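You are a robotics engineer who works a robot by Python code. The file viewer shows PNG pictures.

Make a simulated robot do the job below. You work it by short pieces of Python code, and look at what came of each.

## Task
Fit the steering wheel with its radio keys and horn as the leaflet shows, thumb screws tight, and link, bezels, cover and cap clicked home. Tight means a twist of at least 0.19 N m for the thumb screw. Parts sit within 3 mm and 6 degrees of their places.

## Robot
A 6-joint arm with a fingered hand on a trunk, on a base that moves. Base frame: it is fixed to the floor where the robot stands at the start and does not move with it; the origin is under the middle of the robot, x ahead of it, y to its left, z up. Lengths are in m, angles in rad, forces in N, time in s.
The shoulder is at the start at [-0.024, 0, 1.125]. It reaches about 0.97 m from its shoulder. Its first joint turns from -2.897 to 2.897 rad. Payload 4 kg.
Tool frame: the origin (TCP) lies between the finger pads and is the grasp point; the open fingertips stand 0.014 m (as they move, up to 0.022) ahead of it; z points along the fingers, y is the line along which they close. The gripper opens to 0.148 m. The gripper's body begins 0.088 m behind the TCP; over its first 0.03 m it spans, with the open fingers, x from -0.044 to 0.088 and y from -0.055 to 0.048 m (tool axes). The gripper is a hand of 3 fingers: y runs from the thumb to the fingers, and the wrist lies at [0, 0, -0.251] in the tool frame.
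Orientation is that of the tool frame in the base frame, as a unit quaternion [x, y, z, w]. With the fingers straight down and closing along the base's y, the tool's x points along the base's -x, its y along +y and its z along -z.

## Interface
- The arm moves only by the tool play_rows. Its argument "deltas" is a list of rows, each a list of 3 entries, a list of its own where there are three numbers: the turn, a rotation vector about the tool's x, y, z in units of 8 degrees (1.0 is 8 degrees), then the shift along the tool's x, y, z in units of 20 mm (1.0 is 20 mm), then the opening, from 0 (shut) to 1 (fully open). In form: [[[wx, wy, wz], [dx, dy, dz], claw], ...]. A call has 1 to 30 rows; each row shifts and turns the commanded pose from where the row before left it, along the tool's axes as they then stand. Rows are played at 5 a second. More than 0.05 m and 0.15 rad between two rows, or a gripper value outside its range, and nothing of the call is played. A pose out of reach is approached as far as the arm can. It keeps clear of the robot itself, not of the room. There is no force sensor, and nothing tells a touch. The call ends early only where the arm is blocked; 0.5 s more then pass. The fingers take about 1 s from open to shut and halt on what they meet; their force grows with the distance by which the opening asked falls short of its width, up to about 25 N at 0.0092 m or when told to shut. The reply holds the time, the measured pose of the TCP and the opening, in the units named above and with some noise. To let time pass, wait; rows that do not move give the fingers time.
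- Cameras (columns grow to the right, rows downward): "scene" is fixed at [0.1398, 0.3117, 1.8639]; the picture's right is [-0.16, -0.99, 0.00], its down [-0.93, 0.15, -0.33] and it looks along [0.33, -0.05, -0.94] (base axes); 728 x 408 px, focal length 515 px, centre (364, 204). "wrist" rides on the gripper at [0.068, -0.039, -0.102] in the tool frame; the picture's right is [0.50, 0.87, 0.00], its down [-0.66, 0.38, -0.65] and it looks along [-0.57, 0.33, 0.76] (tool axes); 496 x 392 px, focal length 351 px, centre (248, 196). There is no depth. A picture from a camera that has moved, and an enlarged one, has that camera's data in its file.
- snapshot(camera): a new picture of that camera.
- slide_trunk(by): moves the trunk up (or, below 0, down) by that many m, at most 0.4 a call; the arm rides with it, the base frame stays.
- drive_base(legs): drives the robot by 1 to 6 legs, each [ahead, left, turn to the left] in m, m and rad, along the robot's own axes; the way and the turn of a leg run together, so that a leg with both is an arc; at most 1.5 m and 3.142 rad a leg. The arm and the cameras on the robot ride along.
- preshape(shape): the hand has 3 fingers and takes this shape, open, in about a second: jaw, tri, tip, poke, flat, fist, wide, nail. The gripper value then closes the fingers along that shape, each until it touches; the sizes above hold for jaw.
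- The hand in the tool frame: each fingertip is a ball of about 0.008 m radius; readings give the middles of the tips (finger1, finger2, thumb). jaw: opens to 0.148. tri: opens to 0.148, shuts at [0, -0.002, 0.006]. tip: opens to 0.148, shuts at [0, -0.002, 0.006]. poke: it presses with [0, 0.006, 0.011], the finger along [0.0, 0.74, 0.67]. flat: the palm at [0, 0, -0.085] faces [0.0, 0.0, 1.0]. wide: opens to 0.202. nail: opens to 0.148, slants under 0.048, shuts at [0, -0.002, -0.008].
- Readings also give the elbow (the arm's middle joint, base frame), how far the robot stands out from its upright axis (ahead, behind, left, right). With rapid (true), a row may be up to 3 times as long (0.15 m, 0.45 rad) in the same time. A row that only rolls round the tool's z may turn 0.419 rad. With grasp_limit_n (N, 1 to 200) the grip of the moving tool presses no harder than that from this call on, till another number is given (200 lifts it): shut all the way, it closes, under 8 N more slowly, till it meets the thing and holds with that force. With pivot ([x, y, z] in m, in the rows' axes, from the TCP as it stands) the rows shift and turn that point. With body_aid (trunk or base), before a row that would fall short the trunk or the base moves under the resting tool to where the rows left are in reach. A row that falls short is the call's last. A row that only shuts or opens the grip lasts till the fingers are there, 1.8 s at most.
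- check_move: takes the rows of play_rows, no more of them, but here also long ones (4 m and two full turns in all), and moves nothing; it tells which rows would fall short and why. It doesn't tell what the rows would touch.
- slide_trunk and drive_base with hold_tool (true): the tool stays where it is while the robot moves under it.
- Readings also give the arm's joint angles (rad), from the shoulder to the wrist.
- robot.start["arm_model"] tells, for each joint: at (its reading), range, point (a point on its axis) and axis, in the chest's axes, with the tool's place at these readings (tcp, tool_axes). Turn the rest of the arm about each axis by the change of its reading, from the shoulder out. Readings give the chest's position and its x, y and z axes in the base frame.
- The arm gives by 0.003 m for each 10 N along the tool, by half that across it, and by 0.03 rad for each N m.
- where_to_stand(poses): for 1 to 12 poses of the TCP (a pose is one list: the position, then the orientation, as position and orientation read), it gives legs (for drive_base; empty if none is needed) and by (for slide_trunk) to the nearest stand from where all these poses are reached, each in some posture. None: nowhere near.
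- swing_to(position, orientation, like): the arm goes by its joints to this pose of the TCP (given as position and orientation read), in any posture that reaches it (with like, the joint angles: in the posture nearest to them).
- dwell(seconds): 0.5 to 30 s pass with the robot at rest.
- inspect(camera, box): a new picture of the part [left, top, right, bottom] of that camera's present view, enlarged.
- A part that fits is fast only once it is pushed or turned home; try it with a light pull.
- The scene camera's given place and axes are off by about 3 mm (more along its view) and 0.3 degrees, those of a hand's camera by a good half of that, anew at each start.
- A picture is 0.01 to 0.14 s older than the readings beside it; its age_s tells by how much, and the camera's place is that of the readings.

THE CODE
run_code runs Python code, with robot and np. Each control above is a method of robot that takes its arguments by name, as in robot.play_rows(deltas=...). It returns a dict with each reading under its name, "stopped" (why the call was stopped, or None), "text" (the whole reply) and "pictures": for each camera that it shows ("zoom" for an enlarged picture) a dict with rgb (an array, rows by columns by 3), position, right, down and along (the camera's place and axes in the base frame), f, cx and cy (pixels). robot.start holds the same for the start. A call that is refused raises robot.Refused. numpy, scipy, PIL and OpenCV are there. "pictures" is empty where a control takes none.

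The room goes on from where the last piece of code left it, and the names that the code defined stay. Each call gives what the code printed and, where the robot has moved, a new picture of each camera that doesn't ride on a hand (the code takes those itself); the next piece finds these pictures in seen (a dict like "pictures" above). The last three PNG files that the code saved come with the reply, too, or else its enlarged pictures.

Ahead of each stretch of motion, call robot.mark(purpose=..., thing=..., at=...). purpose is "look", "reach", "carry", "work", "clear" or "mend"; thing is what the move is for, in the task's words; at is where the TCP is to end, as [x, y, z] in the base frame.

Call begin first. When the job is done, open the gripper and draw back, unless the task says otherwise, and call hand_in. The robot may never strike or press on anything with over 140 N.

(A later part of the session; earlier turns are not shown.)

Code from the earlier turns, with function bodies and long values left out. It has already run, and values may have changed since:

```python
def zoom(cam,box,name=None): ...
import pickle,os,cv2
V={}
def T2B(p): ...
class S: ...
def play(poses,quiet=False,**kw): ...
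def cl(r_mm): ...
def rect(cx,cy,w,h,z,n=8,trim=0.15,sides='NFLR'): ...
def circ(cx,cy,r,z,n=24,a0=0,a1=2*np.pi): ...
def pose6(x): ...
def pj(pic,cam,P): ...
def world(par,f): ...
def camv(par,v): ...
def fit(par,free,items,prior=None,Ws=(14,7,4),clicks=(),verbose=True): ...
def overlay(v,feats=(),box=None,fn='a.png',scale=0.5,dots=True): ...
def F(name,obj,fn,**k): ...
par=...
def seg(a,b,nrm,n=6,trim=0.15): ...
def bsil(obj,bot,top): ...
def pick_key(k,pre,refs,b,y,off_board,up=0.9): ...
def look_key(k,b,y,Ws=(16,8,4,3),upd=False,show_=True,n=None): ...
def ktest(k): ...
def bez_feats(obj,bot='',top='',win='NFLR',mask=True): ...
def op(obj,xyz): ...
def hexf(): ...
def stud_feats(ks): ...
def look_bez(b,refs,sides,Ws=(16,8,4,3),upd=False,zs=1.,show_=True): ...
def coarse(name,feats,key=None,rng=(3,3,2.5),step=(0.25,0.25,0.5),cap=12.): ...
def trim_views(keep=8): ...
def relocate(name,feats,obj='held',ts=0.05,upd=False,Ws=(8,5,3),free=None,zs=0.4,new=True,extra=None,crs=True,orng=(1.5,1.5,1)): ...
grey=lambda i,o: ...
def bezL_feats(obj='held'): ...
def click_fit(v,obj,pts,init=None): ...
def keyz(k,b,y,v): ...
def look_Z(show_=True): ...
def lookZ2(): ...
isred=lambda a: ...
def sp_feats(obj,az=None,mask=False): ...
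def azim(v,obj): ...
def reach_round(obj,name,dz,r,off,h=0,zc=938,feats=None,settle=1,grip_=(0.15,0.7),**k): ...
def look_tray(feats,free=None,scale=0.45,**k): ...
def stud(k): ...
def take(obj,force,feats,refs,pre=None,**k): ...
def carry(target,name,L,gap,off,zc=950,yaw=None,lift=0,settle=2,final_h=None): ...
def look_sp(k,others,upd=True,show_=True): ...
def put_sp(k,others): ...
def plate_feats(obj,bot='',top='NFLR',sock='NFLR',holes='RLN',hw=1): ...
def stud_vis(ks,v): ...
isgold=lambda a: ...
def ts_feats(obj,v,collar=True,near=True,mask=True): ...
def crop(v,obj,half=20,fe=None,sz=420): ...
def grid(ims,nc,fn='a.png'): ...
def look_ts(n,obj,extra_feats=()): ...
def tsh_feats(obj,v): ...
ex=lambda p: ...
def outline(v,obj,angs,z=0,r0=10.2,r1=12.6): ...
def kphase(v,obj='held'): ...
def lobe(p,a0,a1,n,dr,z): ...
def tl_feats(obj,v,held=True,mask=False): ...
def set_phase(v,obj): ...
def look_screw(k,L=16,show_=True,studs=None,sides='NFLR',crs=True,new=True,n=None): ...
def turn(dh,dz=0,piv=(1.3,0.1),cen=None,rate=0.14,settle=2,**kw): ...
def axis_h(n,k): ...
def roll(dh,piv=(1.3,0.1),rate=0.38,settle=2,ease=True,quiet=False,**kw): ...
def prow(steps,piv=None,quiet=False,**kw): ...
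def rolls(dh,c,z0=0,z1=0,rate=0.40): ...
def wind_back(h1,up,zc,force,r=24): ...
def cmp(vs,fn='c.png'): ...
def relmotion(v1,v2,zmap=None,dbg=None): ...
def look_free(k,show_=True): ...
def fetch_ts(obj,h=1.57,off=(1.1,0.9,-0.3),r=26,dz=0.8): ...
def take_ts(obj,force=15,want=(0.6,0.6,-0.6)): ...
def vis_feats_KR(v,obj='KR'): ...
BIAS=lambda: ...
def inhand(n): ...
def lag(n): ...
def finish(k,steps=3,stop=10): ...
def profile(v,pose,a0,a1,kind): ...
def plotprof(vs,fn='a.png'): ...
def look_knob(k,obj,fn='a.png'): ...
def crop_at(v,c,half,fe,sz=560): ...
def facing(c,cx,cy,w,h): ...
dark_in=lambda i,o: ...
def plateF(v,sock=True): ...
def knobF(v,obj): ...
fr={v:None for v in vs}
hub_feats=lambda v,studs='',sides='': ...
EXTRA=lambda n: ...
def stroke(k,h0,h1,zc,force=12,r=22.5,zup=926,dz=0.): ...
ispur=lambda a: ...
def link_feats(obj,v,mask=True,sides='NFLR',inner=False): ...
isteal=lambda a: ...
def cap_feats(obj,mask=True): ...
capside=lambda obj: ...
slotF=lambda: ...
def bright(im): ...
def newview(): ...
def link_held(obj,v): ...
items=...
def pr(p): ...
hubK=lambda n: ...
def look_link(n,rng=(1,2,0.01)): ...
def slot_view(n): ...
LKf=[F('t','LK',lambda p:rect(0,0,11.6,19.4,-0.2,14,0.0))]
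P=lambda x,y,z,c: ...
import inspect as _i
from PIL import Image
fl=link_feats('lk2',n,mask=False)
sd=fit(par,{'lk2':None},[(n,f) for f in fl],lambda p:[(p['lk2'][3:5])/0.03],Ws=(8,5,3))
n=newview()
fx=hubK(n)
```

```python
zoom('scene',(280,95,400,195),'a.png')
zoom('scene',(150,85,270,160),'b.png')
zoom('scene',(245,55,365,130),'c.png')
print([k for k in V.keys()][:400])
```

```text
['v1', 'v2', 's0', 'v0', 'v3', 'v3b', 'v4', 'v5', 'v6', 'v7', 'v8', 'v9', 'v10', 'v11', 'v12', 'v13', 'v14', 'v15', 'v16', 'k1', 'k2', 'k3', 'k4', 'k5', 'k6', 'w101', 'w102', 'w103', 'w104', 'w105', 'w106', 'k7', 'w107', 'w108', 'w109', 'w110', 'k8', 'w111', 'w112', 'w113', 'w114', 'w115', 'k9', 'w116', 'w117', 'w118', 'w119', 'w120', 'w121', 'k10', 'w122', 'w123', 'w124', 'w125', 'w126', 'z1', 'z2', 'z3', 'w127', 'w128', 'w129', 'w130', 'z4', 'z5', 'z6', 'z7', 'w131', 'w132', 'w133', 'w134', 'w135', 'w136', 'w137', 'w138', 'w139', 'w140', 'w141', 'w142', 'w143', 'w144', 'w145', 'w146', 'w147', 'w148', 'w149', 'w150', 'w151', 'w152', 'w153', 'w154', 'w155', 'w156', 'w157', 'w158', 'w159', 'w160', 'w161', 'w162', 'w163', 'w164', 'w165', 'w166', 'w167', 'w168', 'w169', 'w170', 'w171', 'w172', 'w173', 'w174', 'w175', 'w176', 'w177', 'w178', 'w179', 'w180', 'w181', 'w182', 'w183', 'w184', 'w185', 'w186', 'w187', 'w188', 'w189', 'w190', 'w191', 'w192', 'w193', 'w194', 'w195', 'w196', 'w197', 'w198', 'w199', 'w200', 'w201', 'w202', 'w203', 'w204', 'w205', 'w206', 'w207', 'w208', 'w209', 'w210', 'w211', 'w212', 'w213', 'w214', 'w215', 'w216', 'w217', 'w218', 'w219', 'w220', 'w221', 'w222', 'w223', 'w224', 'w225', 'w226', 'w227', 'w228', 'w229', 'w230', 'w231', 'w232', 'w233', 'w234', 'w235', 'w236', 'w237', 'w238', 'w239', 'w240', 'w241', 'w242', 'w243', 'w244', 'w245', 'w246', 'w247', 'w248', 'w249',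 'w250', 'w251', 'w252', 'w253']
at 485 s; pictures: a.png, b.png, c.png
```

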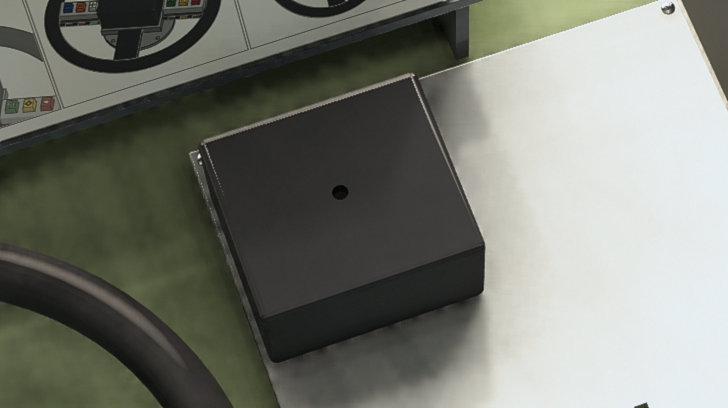

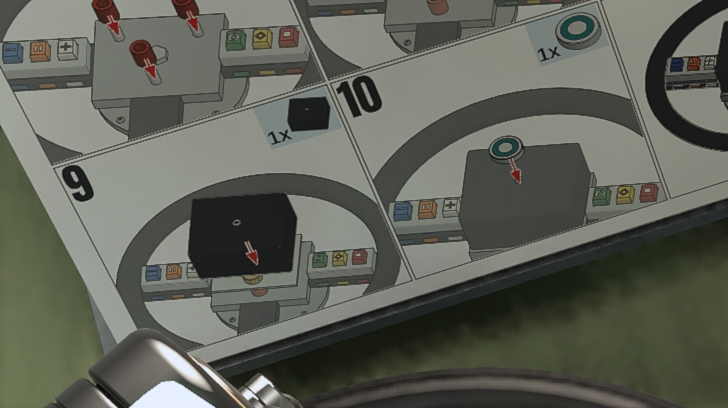

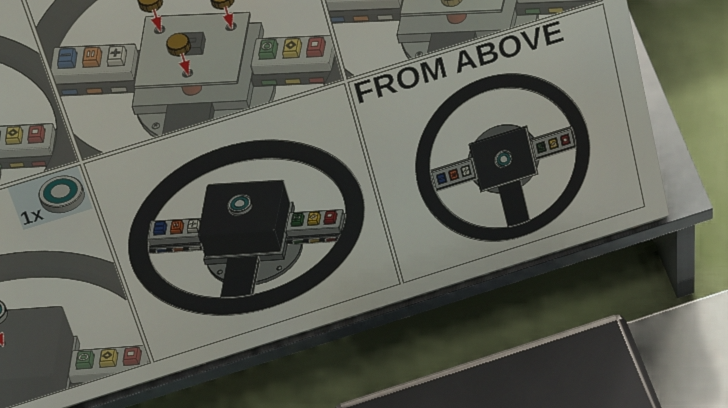

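```python
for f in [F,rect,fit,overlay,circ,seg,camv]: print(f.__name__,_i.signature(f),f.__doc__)
cs=np.array([[u,v,z] for u in(606,710) for v in(111.5,231) for z in(834,895.5)],float)
good=[]
for k in V:
    if k not in par or 'rgb' not in V[k]: continue
    try:
        c=camv(par,k)
    except Exception as e: continue
    d=(cs-c[0])@c[1][:,2]
    if (d<20).any(): continue
    q=pj(V[k],c,cs);H,W=V[k]['rgb'].shape[:2]
    ins=((q[:,0]>0)&(q[:,0]<W)&(q[:,1]>0)&(q[:,1]<H)).sum()
    if ins>=4: good.append(k);print(k,ins,c[0].round(),V[k]['rgb'].shape)
ims=[]
for k in good[:48]:
    im=cv2.resize(V[k]['rgb'],(248,196),interpolation=cv2.INTER_AREA).copy();cv2.putText(im,k,(3,15),0,0.55,(255,0,255),2);ims.append(im)
grid(ims,6,'a.png')
```

```text
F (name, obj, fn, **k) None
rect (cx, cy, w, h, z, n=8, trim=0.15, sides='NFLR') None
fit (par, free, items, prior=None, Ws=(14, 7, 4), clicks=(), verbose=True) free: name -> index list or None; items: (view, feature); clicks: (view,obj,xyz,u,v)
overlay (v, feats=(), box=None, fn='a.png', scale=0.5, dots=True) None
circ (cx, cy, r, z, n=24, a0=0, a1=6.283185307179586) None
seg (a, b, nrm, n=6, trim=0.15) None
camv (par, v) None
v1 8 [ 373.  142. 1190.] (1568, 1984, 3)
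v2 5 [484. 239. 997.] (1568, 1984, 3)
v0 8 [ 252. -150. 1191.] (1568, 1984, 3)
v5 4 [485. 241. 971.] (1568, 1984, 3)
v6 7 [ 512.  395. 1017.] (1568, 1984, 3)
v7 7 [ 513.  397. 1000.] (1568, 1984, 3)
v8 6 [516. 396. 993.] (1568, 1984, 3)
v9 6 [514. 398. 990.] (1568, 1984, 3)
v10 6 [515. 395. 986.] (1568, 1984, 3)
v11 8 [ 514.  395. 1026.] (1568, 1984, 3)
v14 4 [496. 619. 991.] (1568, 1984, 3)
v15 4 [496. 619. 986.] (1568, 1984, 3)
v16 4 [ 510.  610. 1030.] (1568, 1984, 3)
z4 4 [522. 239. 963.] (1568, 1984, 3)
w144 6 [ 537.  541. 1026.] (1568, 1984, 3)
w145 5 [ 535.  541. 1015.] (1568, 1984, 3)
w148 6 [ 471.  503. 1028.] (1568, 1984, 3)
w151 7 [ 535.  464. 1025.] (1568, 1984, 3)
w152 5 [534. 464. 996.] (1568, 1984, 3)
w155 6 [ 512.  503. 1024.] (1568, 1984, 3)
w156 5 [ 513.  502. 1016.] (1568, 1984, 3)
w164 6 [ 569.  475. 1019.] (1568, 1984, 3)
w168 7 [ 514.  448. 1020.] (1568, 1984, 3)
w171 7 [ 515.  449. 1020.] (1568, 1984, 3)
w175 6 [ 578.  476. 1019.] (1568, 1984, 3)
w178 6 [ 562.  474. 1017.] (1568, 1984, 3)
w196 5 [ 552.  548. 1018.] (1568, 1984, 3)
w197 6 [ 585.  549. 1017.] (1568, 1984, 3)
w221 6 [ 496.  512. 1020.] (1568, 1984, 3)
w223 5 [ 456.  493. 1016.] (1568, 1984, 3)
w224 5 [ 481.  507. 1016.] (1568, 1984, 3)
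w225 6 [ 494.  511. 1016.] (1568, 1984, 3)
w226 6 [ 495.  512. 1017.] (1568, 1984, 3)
at 485 s; pictures: a.png
```

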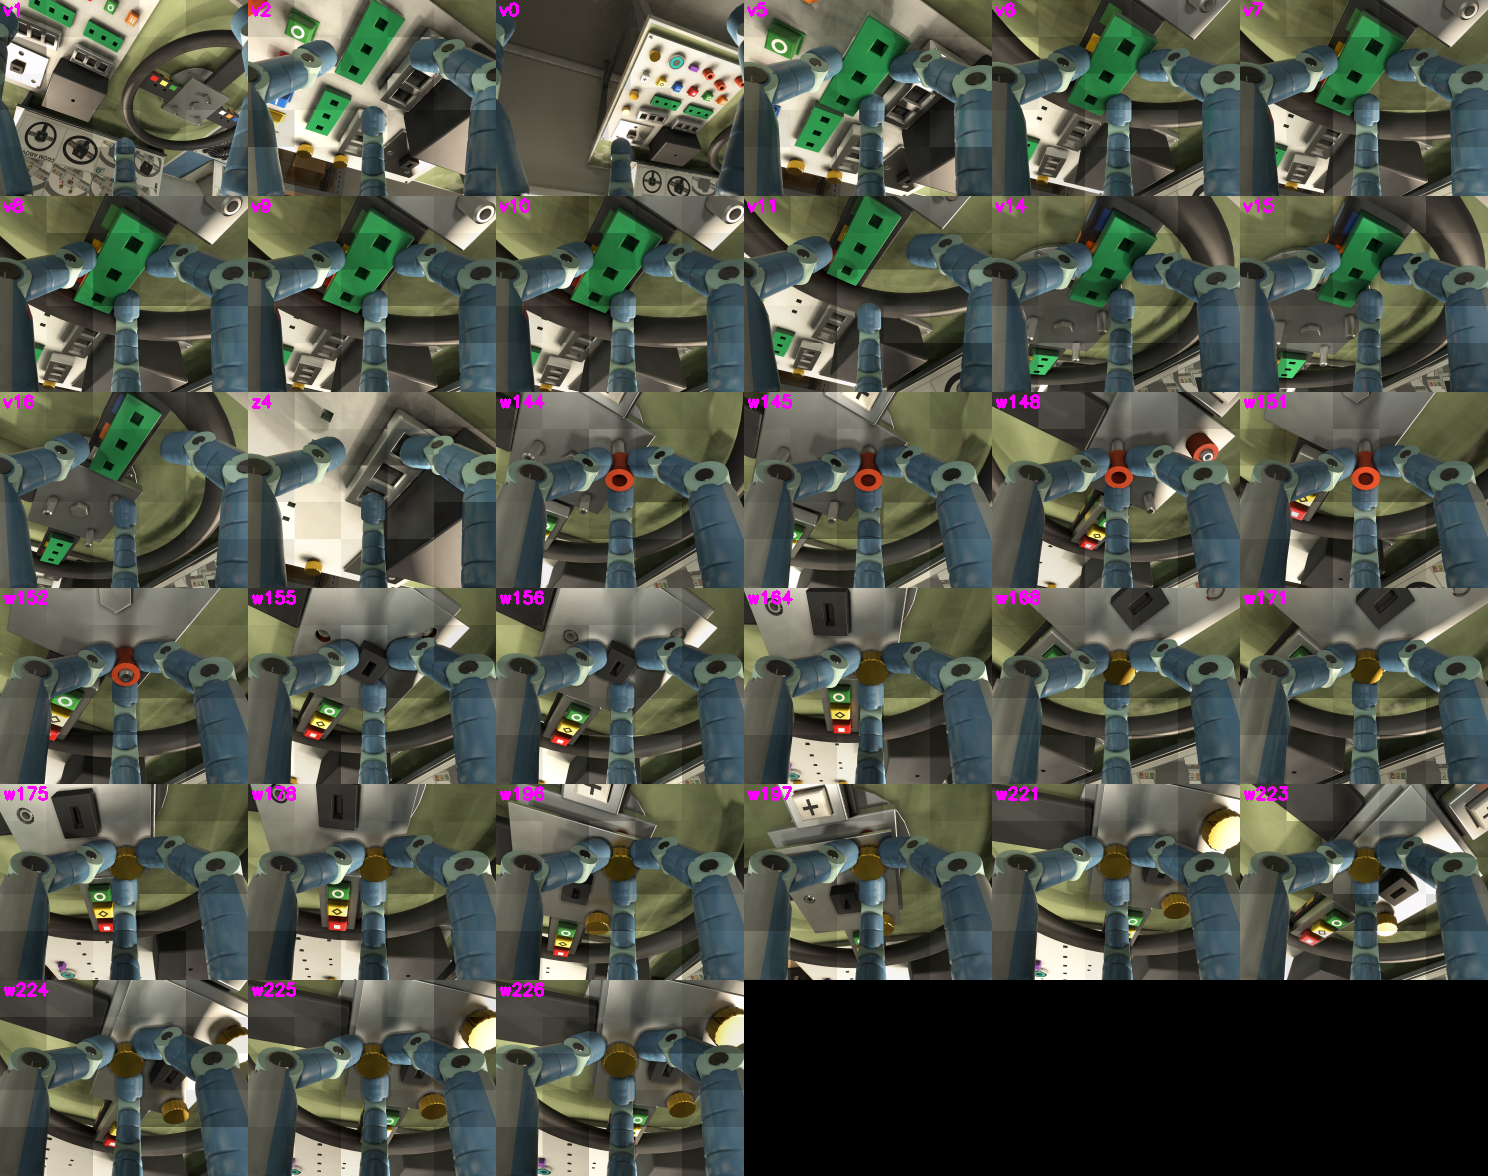

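```python
par['cover']=np.array([658,171.3,895.5,0,0,0.]);par['cvd']=np.array([103,119.5,61.5,1.5,3.5])
def cover_wire(obj='cover'):
    return [F('cwt',obj,lambda p:rect(0,0,p['cvd'][0],p['cvd'][1],0,20,0.0)),F('cwb',obj,lambda p:rect(0,0,p['cvd'][0],p['cvd'][1],-p['cvd'][2],20,0.0)),F('cwh',obj,lambda p:circ(0,0,p['cvd'][4],0,12))]
def boxof(v,obj='cover',m=40):
    P_=np.vstack([world(par,f)[0] for f in cover_wire(obj)]);q=pj(V[v],camv(par,v),P_);H,W=V[v]['rgb'].shape[:2]
    return (int(max(0,q[:,0].min()-m)),int(max(0,q[:,1].min()-m)),int(min(W,q[:,0].max()+m)),int(min(H,q[:,1].max()+m)))
for v,fn in(('v1','a.png'),('z4','b.png'),('w178','c.png')):
    b=boxof(v);sc=min(2.,1100/(b[2]-b[0]));overlay(v,cover_wire(),b,fn,scale=sc);print(v,b,sc)
    Image.fromarray((255*(np.array(Image.open(fn).convert('RGB'))/255.)**0.6).astype(np.uint8)).save(fn)
```

```text
v1 (286, 419, 910, 1020) 1.7628205128205128
z4 (1020, 245, 1984, 1568) 1.1410788381742738
w178 (962, 1062, 1672, 1568) 1.5492957746478873
at 485 s; pictures: a.png, b.png, c.png
```

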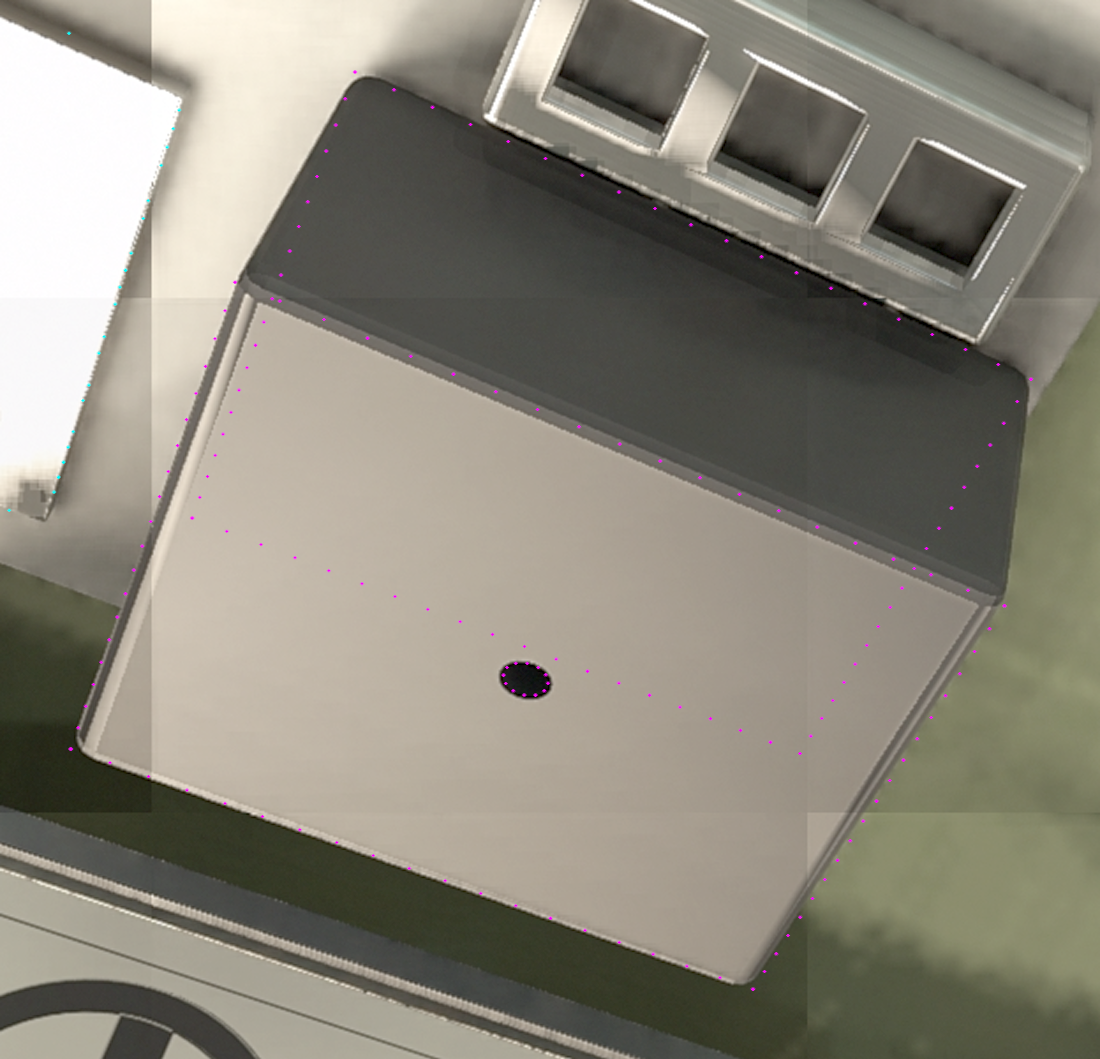

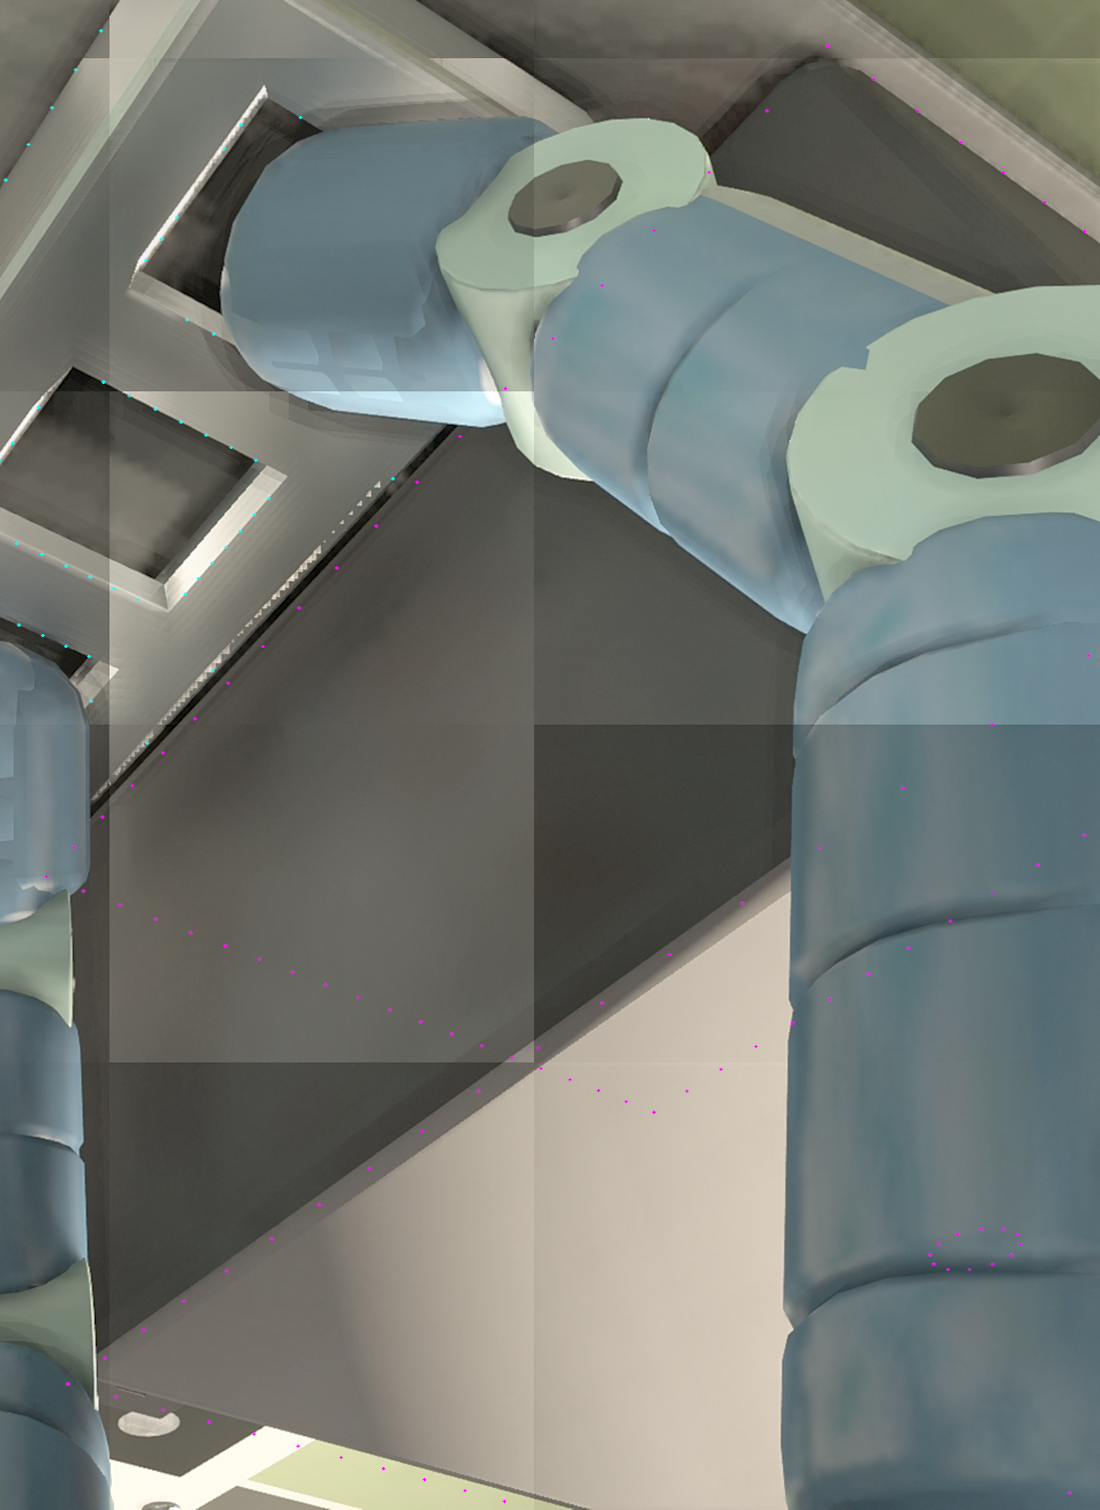

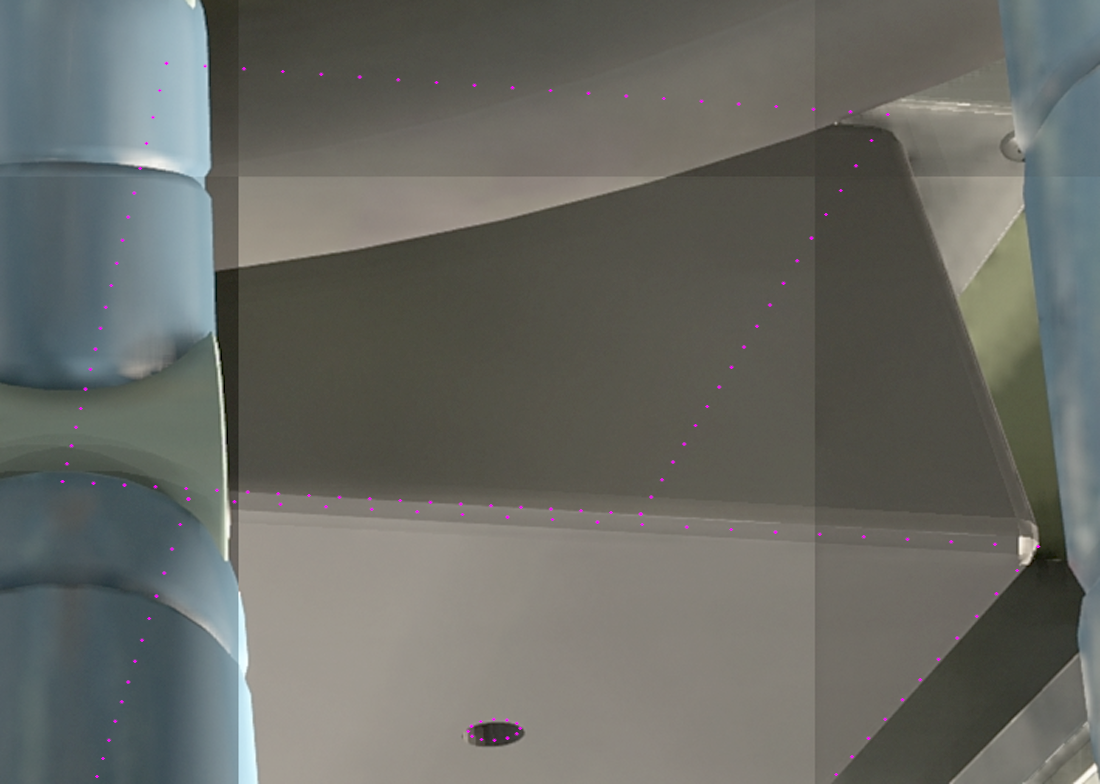

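```python
par['cvd']=np.array([105,119.5,61.5,2.5,4.0])
def cover_sil(obj,v,edges=None,n=16,thr=1.0,trim=0.08,**kw):
    p0,R0=pose6(par[obj]);c=R0.T@(camv(par,v)[0]-p0);d=par['cvd'];lo=np.array([-d[0]/2,-d[1]/2,-d[2]]);hi=np.array([d[0]/2,d[1]/2,0])
    names={(0,-1):'N',(0,1):'F',(1,-1):'R',(1,1):'L',(2,-1):'B',(2,1):'T'}
    front=lambda a,s:(c[a]>hi[a]) if s>0 else (c[a]<lo[a]);out=[]
    for a,b in((0,1),(0,2),(1,2)):
        k=3-a-b
        for sa in(-1,1):
            for sb in(-1,1):
                nm_=names[(a,sa)]+names[(b,sb)]
                if front(a,sa)==front(b,sb) or (edges is not None and nm_ not in edges): continue
                def fn(p,a=a,b=b,k=k,sa=sa,sb=sb):
                    d=p['cvd'];e=d[3];lo=np.array([-d[0]/2,-d[1]/2,-d[2]])+e;hi=np.array([d[0]/2,d[1]/2,0])-e
                    A=np.zeros(3);A[a]=hi[a] if sa>0 else lo[a];A[b]=hi[b] if sb>0 else lo[b];w=A-c;w[k]=0;w/=np.linalg.norm(w)
                    nn=np.zeros(3);nn[a]=-w[b];nn[b]=w[a];nn*=np.sign(nn[a]*sa+nn[b]*sb);A=A+e*nn;B_=A.copy();A[k]=lo[k];B_[k]=hi[k]
                    hn=nn.copy();hn[2]=0
                    if k!=2: hn=np.zeros(3);hn[a]=sa
                    return seg(A,B_,hn,n,trim)
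                out.append(F('cv'+nm_,obj,fn,thr=thr,vert=(k==2),**kw))
    return out
def cover_hole(obj,**kw): return [F('cvh',obj,lambda p:circ(0,0,p['cvd'][4],0,20),thr=1.0,**kw)]
vs=['v1','v0','v2','v5','z4','w178','w164','w175','w155','w156','w168','w171','v11','w148','w151','s0']
def tile(vs,fe,fn='a.png',nc=4,sz=500,obj='cover'):
    ims=[]
    for v in vs:
        b=boxof(v,obj);s=max(b[2]-b[0],b[3]-b[1]);overlay(v,fe(v),b,'t.png',scale=sz/s);im=np.array(Image.open('t.png').convert('RGB'))[:sz,:sz]
        im=(255*(im/255.)**0.65).astype(np.uint8);o=np.zeros((sz,sz,3),np.uint8);o[:im.shape[0],:im.shape[1]]=im;cv2.putText(o,v,(3,20),0,0.7,(0,255,255),2);ims.append(o)
    grid(ims,nc,fn)
import os
for v in vs: print(v,[f['name'] for f in cover_sil('cover',v)])
tile(vs,lambda v:cover_sil('cover',v)+cover_hole('cover'));os.remove('t.png')
```

```text
v1 ['cvNR', 'cvNL', 'cvNB', 'cvFT', 'cvRT', 'cvLT']
v0 ['cvNL', 'cvFR', 'cvNB', 'cvFT', 'cvRB', 'cvLT']
v2 ['cvNR', 'cvFL', 'cvNB', 'cvFT', 'cvRT', 'cvLB']
v5 ['cvNR', 'cvFL', 'cvNB', 'cvFT', 'cvRT', 'cvLB']
z4 ['cvNR', 'cvFL', 'cvNB', 'cvFT', 'cvRT', 'cvLB']
w178 ['cvNR', 'cvFL', 'cvNB', 'cvFT', 'cvRT', 'cvLB']
w164 ['cvNR', 'cvFL', 'cvNB', 'cvFT', 'cvRT', 'cvLB']
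w175 ['cvNR', 'cvFL', 'cvNB', 'cvFT', 'cvRT', 'cvLB']
w155 ['cvNR', 'cvFL', 'cvNB', 'cvFT', 'cvRT', 'cvLB']
w156 ['cvNR', 'cvFL', 'cvNB', 'cvFT', 'cvRT', 'cvLB']
w168 ['cvNR', 'cvFL', 'cvNB', 'cvFT', 'cvRT', 'cvLB']
w171 ['cvNR', 'cvFL', 'cvNB', 'cvFT', 'cvRT', 'cvLB']
v11 ['cvNR', 'cvFL', 'cvNB', 'cvFT', 'cvRT', 'cvLB']
w148 ['cvNR', 'cvFL', 'cvNB', 'cvFT', 'cvRT', 'cvLB']
w151 ['cvNR', 'cvFL', 'cvNB', 'cvFT', 'cvRT', 'cvLB']
s0 ['cvNR', 'cvFL', 'cvNB', 'cvFT', 'cvRT', 'cvLB']
at 485 s; pictures: a.png
```

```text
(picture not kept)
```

```python
E={'v1':['NR','NL','FT','RT','LT'],'v0':['NL','FR','FT','RB','LT'],'v2':['NR','RT'],'z4':['RT','LB'],'w178':['FL','FT'],'w175':['RT','NR'],'w155':['NR','RT','FL'],'w151':['NR','RT','FL'],'v11':['NR','FL','FT','RT','LB'],'s0':['NR','NB','FT','RT','LB']}
Hs=['v1','v0','w178','w175','w151','s0']
p0={v:par[v].copy() for v in E}
def items():
    it=[]
    for v,e in E.items():
        it+=[(v,f) for f in cover_sil('cover',v,e)]
        if v in Hs: it+=[(v,f) for f in cover_hole('cover')]
    return it
print(par['s0'])
def pr(p):
    o=[(p[v]-p0[v])/([0.5,0.5,0.5,.002,.002,.003]) for v in E if v!='s0']+[[(p['cover'][2]-p['cvd'][2]-834)/0.5],[(p['cvd'][3]-2.5)/0.7]]
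    return o
fr={v:None for v in E if v!='s0'};fr.update({'cover':[0,1,2,5],'cvd':None})
sd=fit(par,fr,items(),pr,Ws=(12,8,5,3))
print(par['cover'].round(3),np.round(sd['cover'],3),par['cvd'].round(2),np.round(sd['cvd'],2))
for v in E: print(v,((par[v]-p0[v])*[1,1,1,1e3,1e3,1e3]).round(1))
tile(['v1','v0','s0','v11','w178','w151'],lambda v:cover_sil('cover',v)+cover_hole('cover'),nc=3,sz=620);os.remove('t.png')
```

```text
Traceback (most recent call last):
  File "code212", line 3, in <module>
    p0={v:par[v].copy() for v in E}
          ~~~^^^
KeyError: 's0'
at 485 s; pictures: none, as the robot has not moved
```

```python
p0={v:par[v].copy() for v in E if v!='s0'}
def items():
    it=[]
    for v,e in E.items():
        it+=[(v,f) for f in cover_sil('cover',v,e)]
        if v in Hs: it+=[(v,f) for f in cover_hole('cover')]
    return it
print([k for k in par if not (k[0] in 'wvkz' and k[1:2].isdigit())])
def pr(p):
    o=[(p[v]-p0[v])/([0.5,0.5,0.5,.002,.002,.003]) for v in p0]+[[(p['cover'][2]-p['cvd'][2]-834)/0.5],[(p['cvd'][3]-2.5)/0.7]]
    return o
fr={v:None for v in p0};fr.update({'cover':[0,1,2,5],'cvd':None})
sd=fit(par,fr,items(),pr,Ws=(12,8,5,3))
print(par['cover'].round(3),np.round(sd['cover'],3),par['cvd'].round(2),np.round(sd['cvd'],2))
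for v in p0: print(v,((par[v]-p0[v])*[1,1,1,1e3,1e3,1e3]).round(1))
tile(['v1','v0','s0','v11','w178','w151'],lambda v:cover_sil('cover',v)+cover_hole('cover'),nc=3,sz=620);os.remove('t.png')
```

```text
['mount', 'scene', 'wheel', 'bL', 'bR', 'bd', 'wd', 'held', 'BR', 'BL', 'd_orange', 'd_green', 'd_red', 'd_blue', 'd_yellow', 'd_white', 'kd', 'orange', 'green', 'red', 'blue', 'yellow', 'white', 'tray', 'td', 'ko', 'sm', 'kb', 'kh', 'T0', 'bs', 'Kyellow', 'Kred', 'zR', 'zL', 'zd', 'zR0', 'st', 'hx', 'ZL', 'pd', 'P1', 'P2', 'P3', 'ZR', 'plate', 'ld', 'lo', 'held_pre', 'plateW', 'TA', 'TB', 'TC', 'tl', 'Kw158', 'Kw159', 'Kw160', 'KR', 'tmpK', 'KL', 'tmpC', 'sk', 'pp', 'KN', 'link', 'cap', 'nd', 'cd', 'sl', 'H8', 'H9', 'LK', 'LK2', 'lk2', 'cover', 'cvd']
v1/cvNR 16/16 0.0; v1/cvNL 13/16 0.1; v1/cvFT 16/16 0.1; v1/cvRT 14/16 0.2; v1/cvLT 7/16 0.2; v1/cvh 18/20 0.1; v0/cvNL 14/16 0.2; v0/cvFR 7/16 1.1; v0/cvFT 16/16 0.1; v0/cvRB 13/16 0.3; v0/cvLT 12/16 0.3; v0/cvh 16/20 0.6; v2/cvNR 16/16 0.0; v2/cvRT 13/16 0.4; z4/cvRT 5/16 0.3; z4/cvLB 4/16 0.2; w178/cvFL 12/16 0.6; w178/cvFT 9/16 0.1; w178/cvh 13/20 0.2; w175/cvNR 15/16 0.1; w175/cvh 14/20 0.1; w155/cvNR 14/16 0.1; w155/cvFL 13/16 0.8; w151/cvNR 15/16 0.2; w151/cvFL 11/16 0.5; w151/cvRT 3/16 0.6; w151/cvh 16/20 0.2; v11/cvNR 11/16 0.1; v11/cvFL 13/16 0.2; v11/cvFT 16/16 0.1; v11/cvRT 5/16 0.5; v11/cvLB 8/16 0.2; s0/cvNR 16/16 0.1; s0/cvNB 15/16 0.1; s0/cvFT 14/16 0.2; s0/cvRT 13/16 0.1; s0/cvLB 12/16 0.2; s0/cvh 17/20 0.1
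[657.859 171.272 896.01    0.      0.     -0.003] [0.188 0.133 0.278 0.002] [107.53 119.6   61.75   3.37   4.06] [0.32 0.23 0.33 0.4  0.1 ]
v1 [ 0.   0.   0.   0.1 -0.2 -0.1]
v0 [-0.1 -0.1  0.   0.1 -0.  -0.1]
v2 [ 0.1  0.2 -0.1  0.1  0.5  1.5]
z4 [-0.  -0.   0.2 -0.1 -0.3 -0.3]
w178 [ 0.   0.  -0.   0.2 -0.3  0.3]
w175 [-0.1  0.1 -0.3  1.   0.4 -0.2]
w155 [-0.2 -0.1 -0.   0.   0.  -2.2]
w151 [ 0.   0.1 -0.1  0.3  0.2  0.5]
v11 [-0.  -0.2 -0.1 -0.   0.4 -0.5]
at 485 s; pictures: a.png
```

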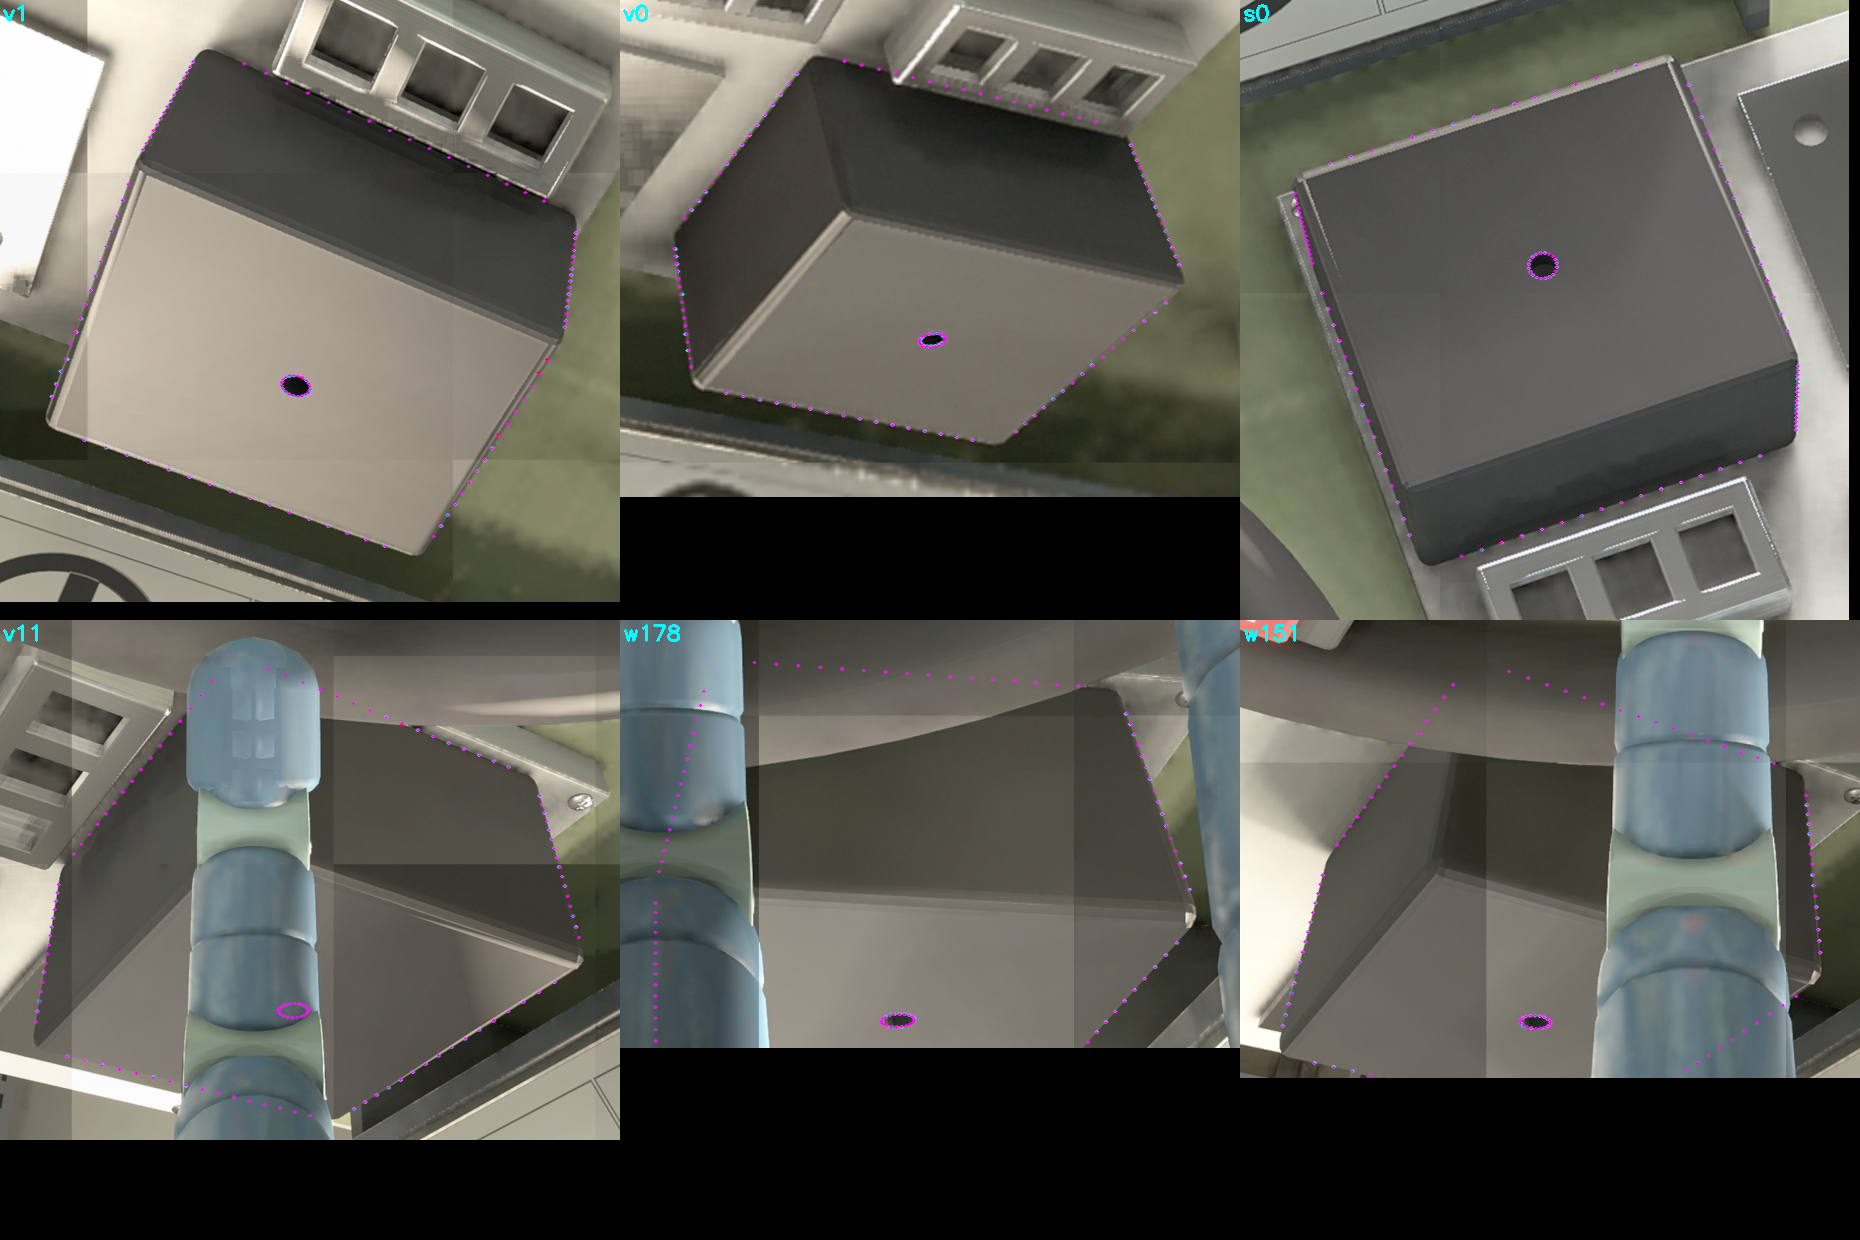

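```python
print(S.last.keys());print(S.last['text'][:1500])
rr={}
for k in V:
    if 'r' in V[k]:
        t=V[k]['r'].get('opening',None);rr[k]=t
print(sorted([(round(v,3),k) for k,v in rr.items() if v is not None])[-25:])
grid([cv2.resize(V[k]['rgb'],(744,588),interpolation=cv2.INTER_AREA) for k in('v1','v2','v11','v16')],2,'a.png')
```

```text
dict_keys(['stopped', 'text', 'time_s', 'position', 'orientation', 'width', 'shape', 'fingertips', 'joint angles', 'elbow', "joints allow a turn about the tool's z of", 'trunk travel left (down, up)', 'robot x, y, heading', 'stands out', 'chest position', 'chest axes', 'pictures'])
time_s: 485.0
position: [0.4536, 0.5378, 0.9312]
orientation: [0.996, 0.086, -0.001, 0.002]
width: 0.0167
shape: jaw
fingertips: [[0.0122, 0.0078, 0.0055], [-0.012, 0.0084, 0.0051], [0.0001, -0.0138, 0.005]]
joint angles: [-0.412, 0.501, 0.0, 1.766, -0.08, 0.757, 2.047]
elbow: [0.2416, 0.3785, 1.4047]
joints allow a turn about the tool's z of: [0.873, -5.061]
trunk travel left (down, up): [-0.275, 0.042]
robot x, y, heading: [0.0451, 0.2598, 0.18]
stands out: [0.542, 0.278, 0.343, 0.26]
chest position: [-0.0019, 0.2486, 1.1295]
chest axes: [[0.9746, 0.1809, -0.1322], [-0.1825, 0.9832, 0.0], [0.13, 0.0241, 0.9912]]
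[]
at 485 s; pictures: a.png
```

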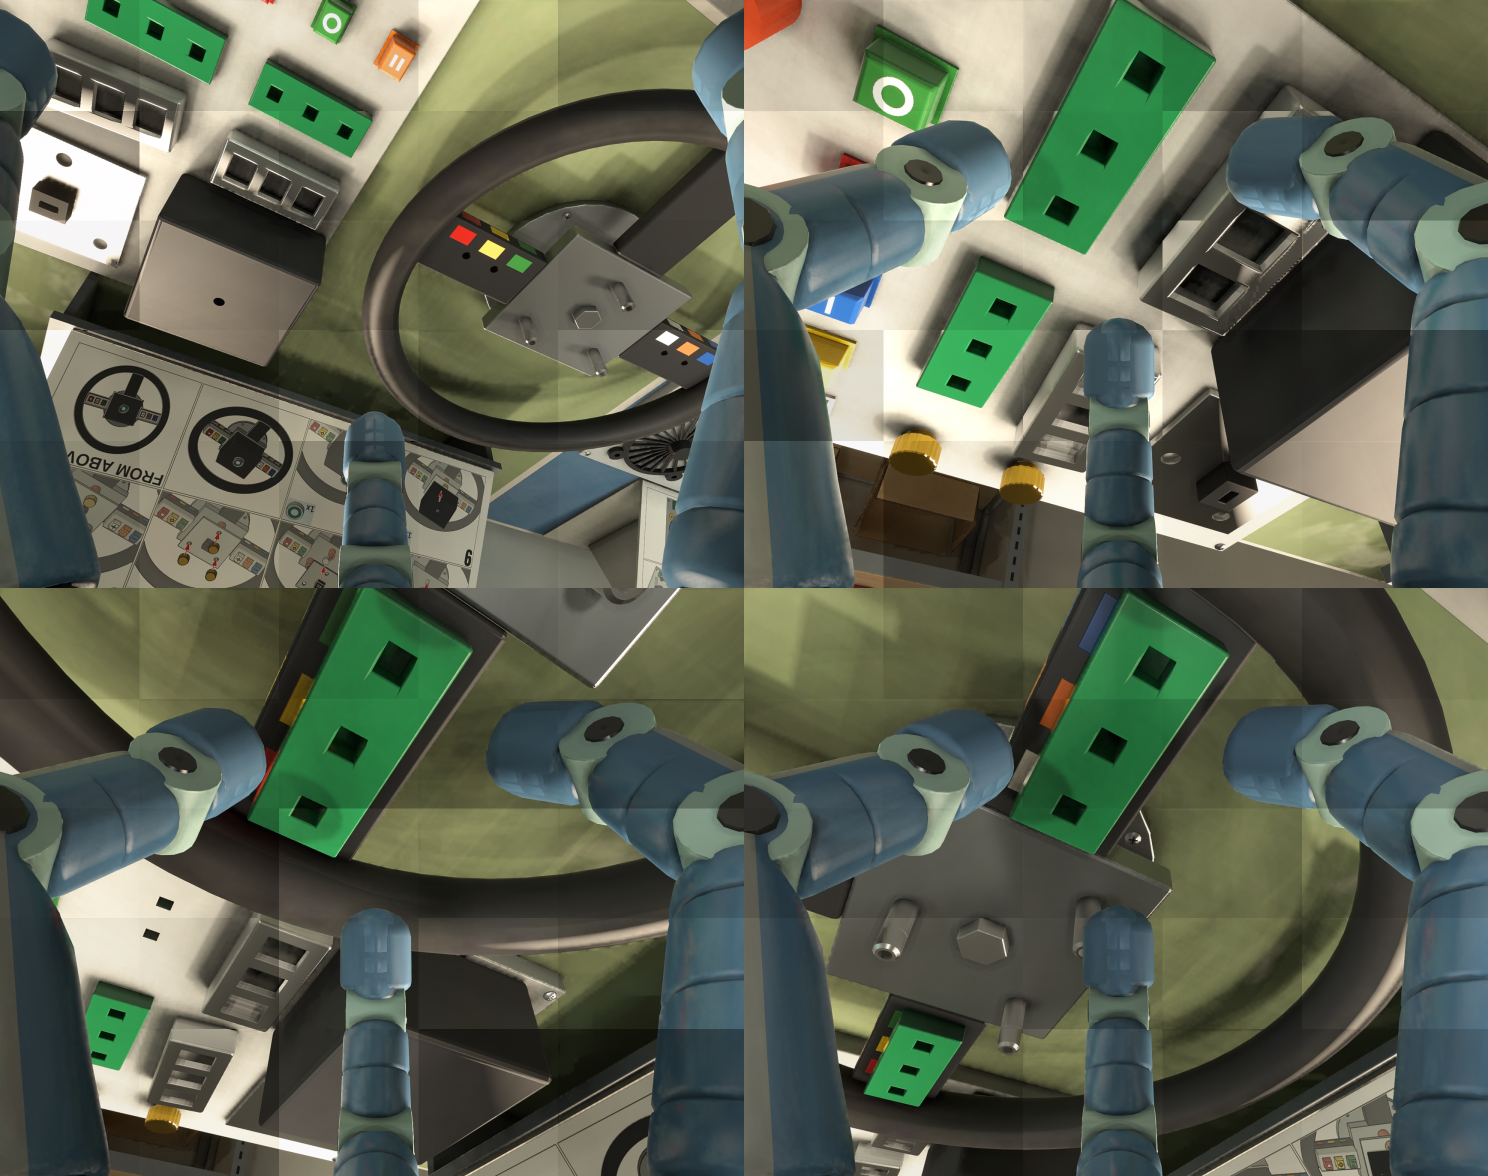

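```python
C=np.array([68,-39,-102.]);Rr=np.array([0.5,0.866,0]);Dn=np.array([-0.657,0.379,-0.651]);Al=np.cross(Rr,Dn)
def ray(x,y,s): return Rr*(x*s-992)/1404+Dn*(y*s-784)/1404+Al
def thumb(x,y,s,w=10.5): d=ray(x,y,s);t=(w-C[0])/d[0];X=C+t*d;return np.round([-X[1],X[2]],1)
def f1(x,y,s,w=10.0):
    e=np.array([.866,.5,0]);nn=np.array([.5,-.866,0]);d=ray(x,y,s);t=(w-C@nn)/(d@nn);X=C+t*d;return np.round([X@e,X[2]],1)
s=1984/744
print('v2',V['v2']['r']['fingertips'],thumb(178,171,s),thumb(8,228,s),f1(588,144,s),f1(728,228,s))
print('v11',V['v11']['r']['fingertips'],thumb(177,759-588,s),thumb(5,812-588,s),f1(604,729-588,s),f1(735,817-588,s))
print('now r11',thumb(390,295,2),thumb(170,328,2),f1(645,258,2),f1(822,335,2))
print('v1',V['v1']['r']['fingertips'])
im=V['v1']['rgb'];grid([im[0:1568,0:330],im[0:1568,830:1160],im[0:1568,1654:1984]],3,'a.png')
```

```text
v2 [[0.0317, 0.0185, 0.006], [-0.0324, 0.0184, 0.0056], [0.0006, -0.037, 0.0059]] [ 46.9 -13.9] [ 61.3 -43.6] [53.1 -8.3] [ 61.1 -42.8]
v11 [[0.0335, 0.019, 0.0056], [-0.0322, 0.0191, 0.0054], [0.0, -0.037, 0.0061]] [ 47.1 -14.1] [ 61.9 -43.1] [55.6 -9.7] [ 61.6 -43.4]
now r11 [ 24.1 -13.1] [ 47.7 -38.1] [32.  -8.3] [ 47.8 -38.9]
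v1 [[0.0709, 0.0415, 0.0058], [-0.0705, 0.0408, 0.0064], [0.0002, -0.0815, 0.0064]]
at 485 s; pictures: a.png
```

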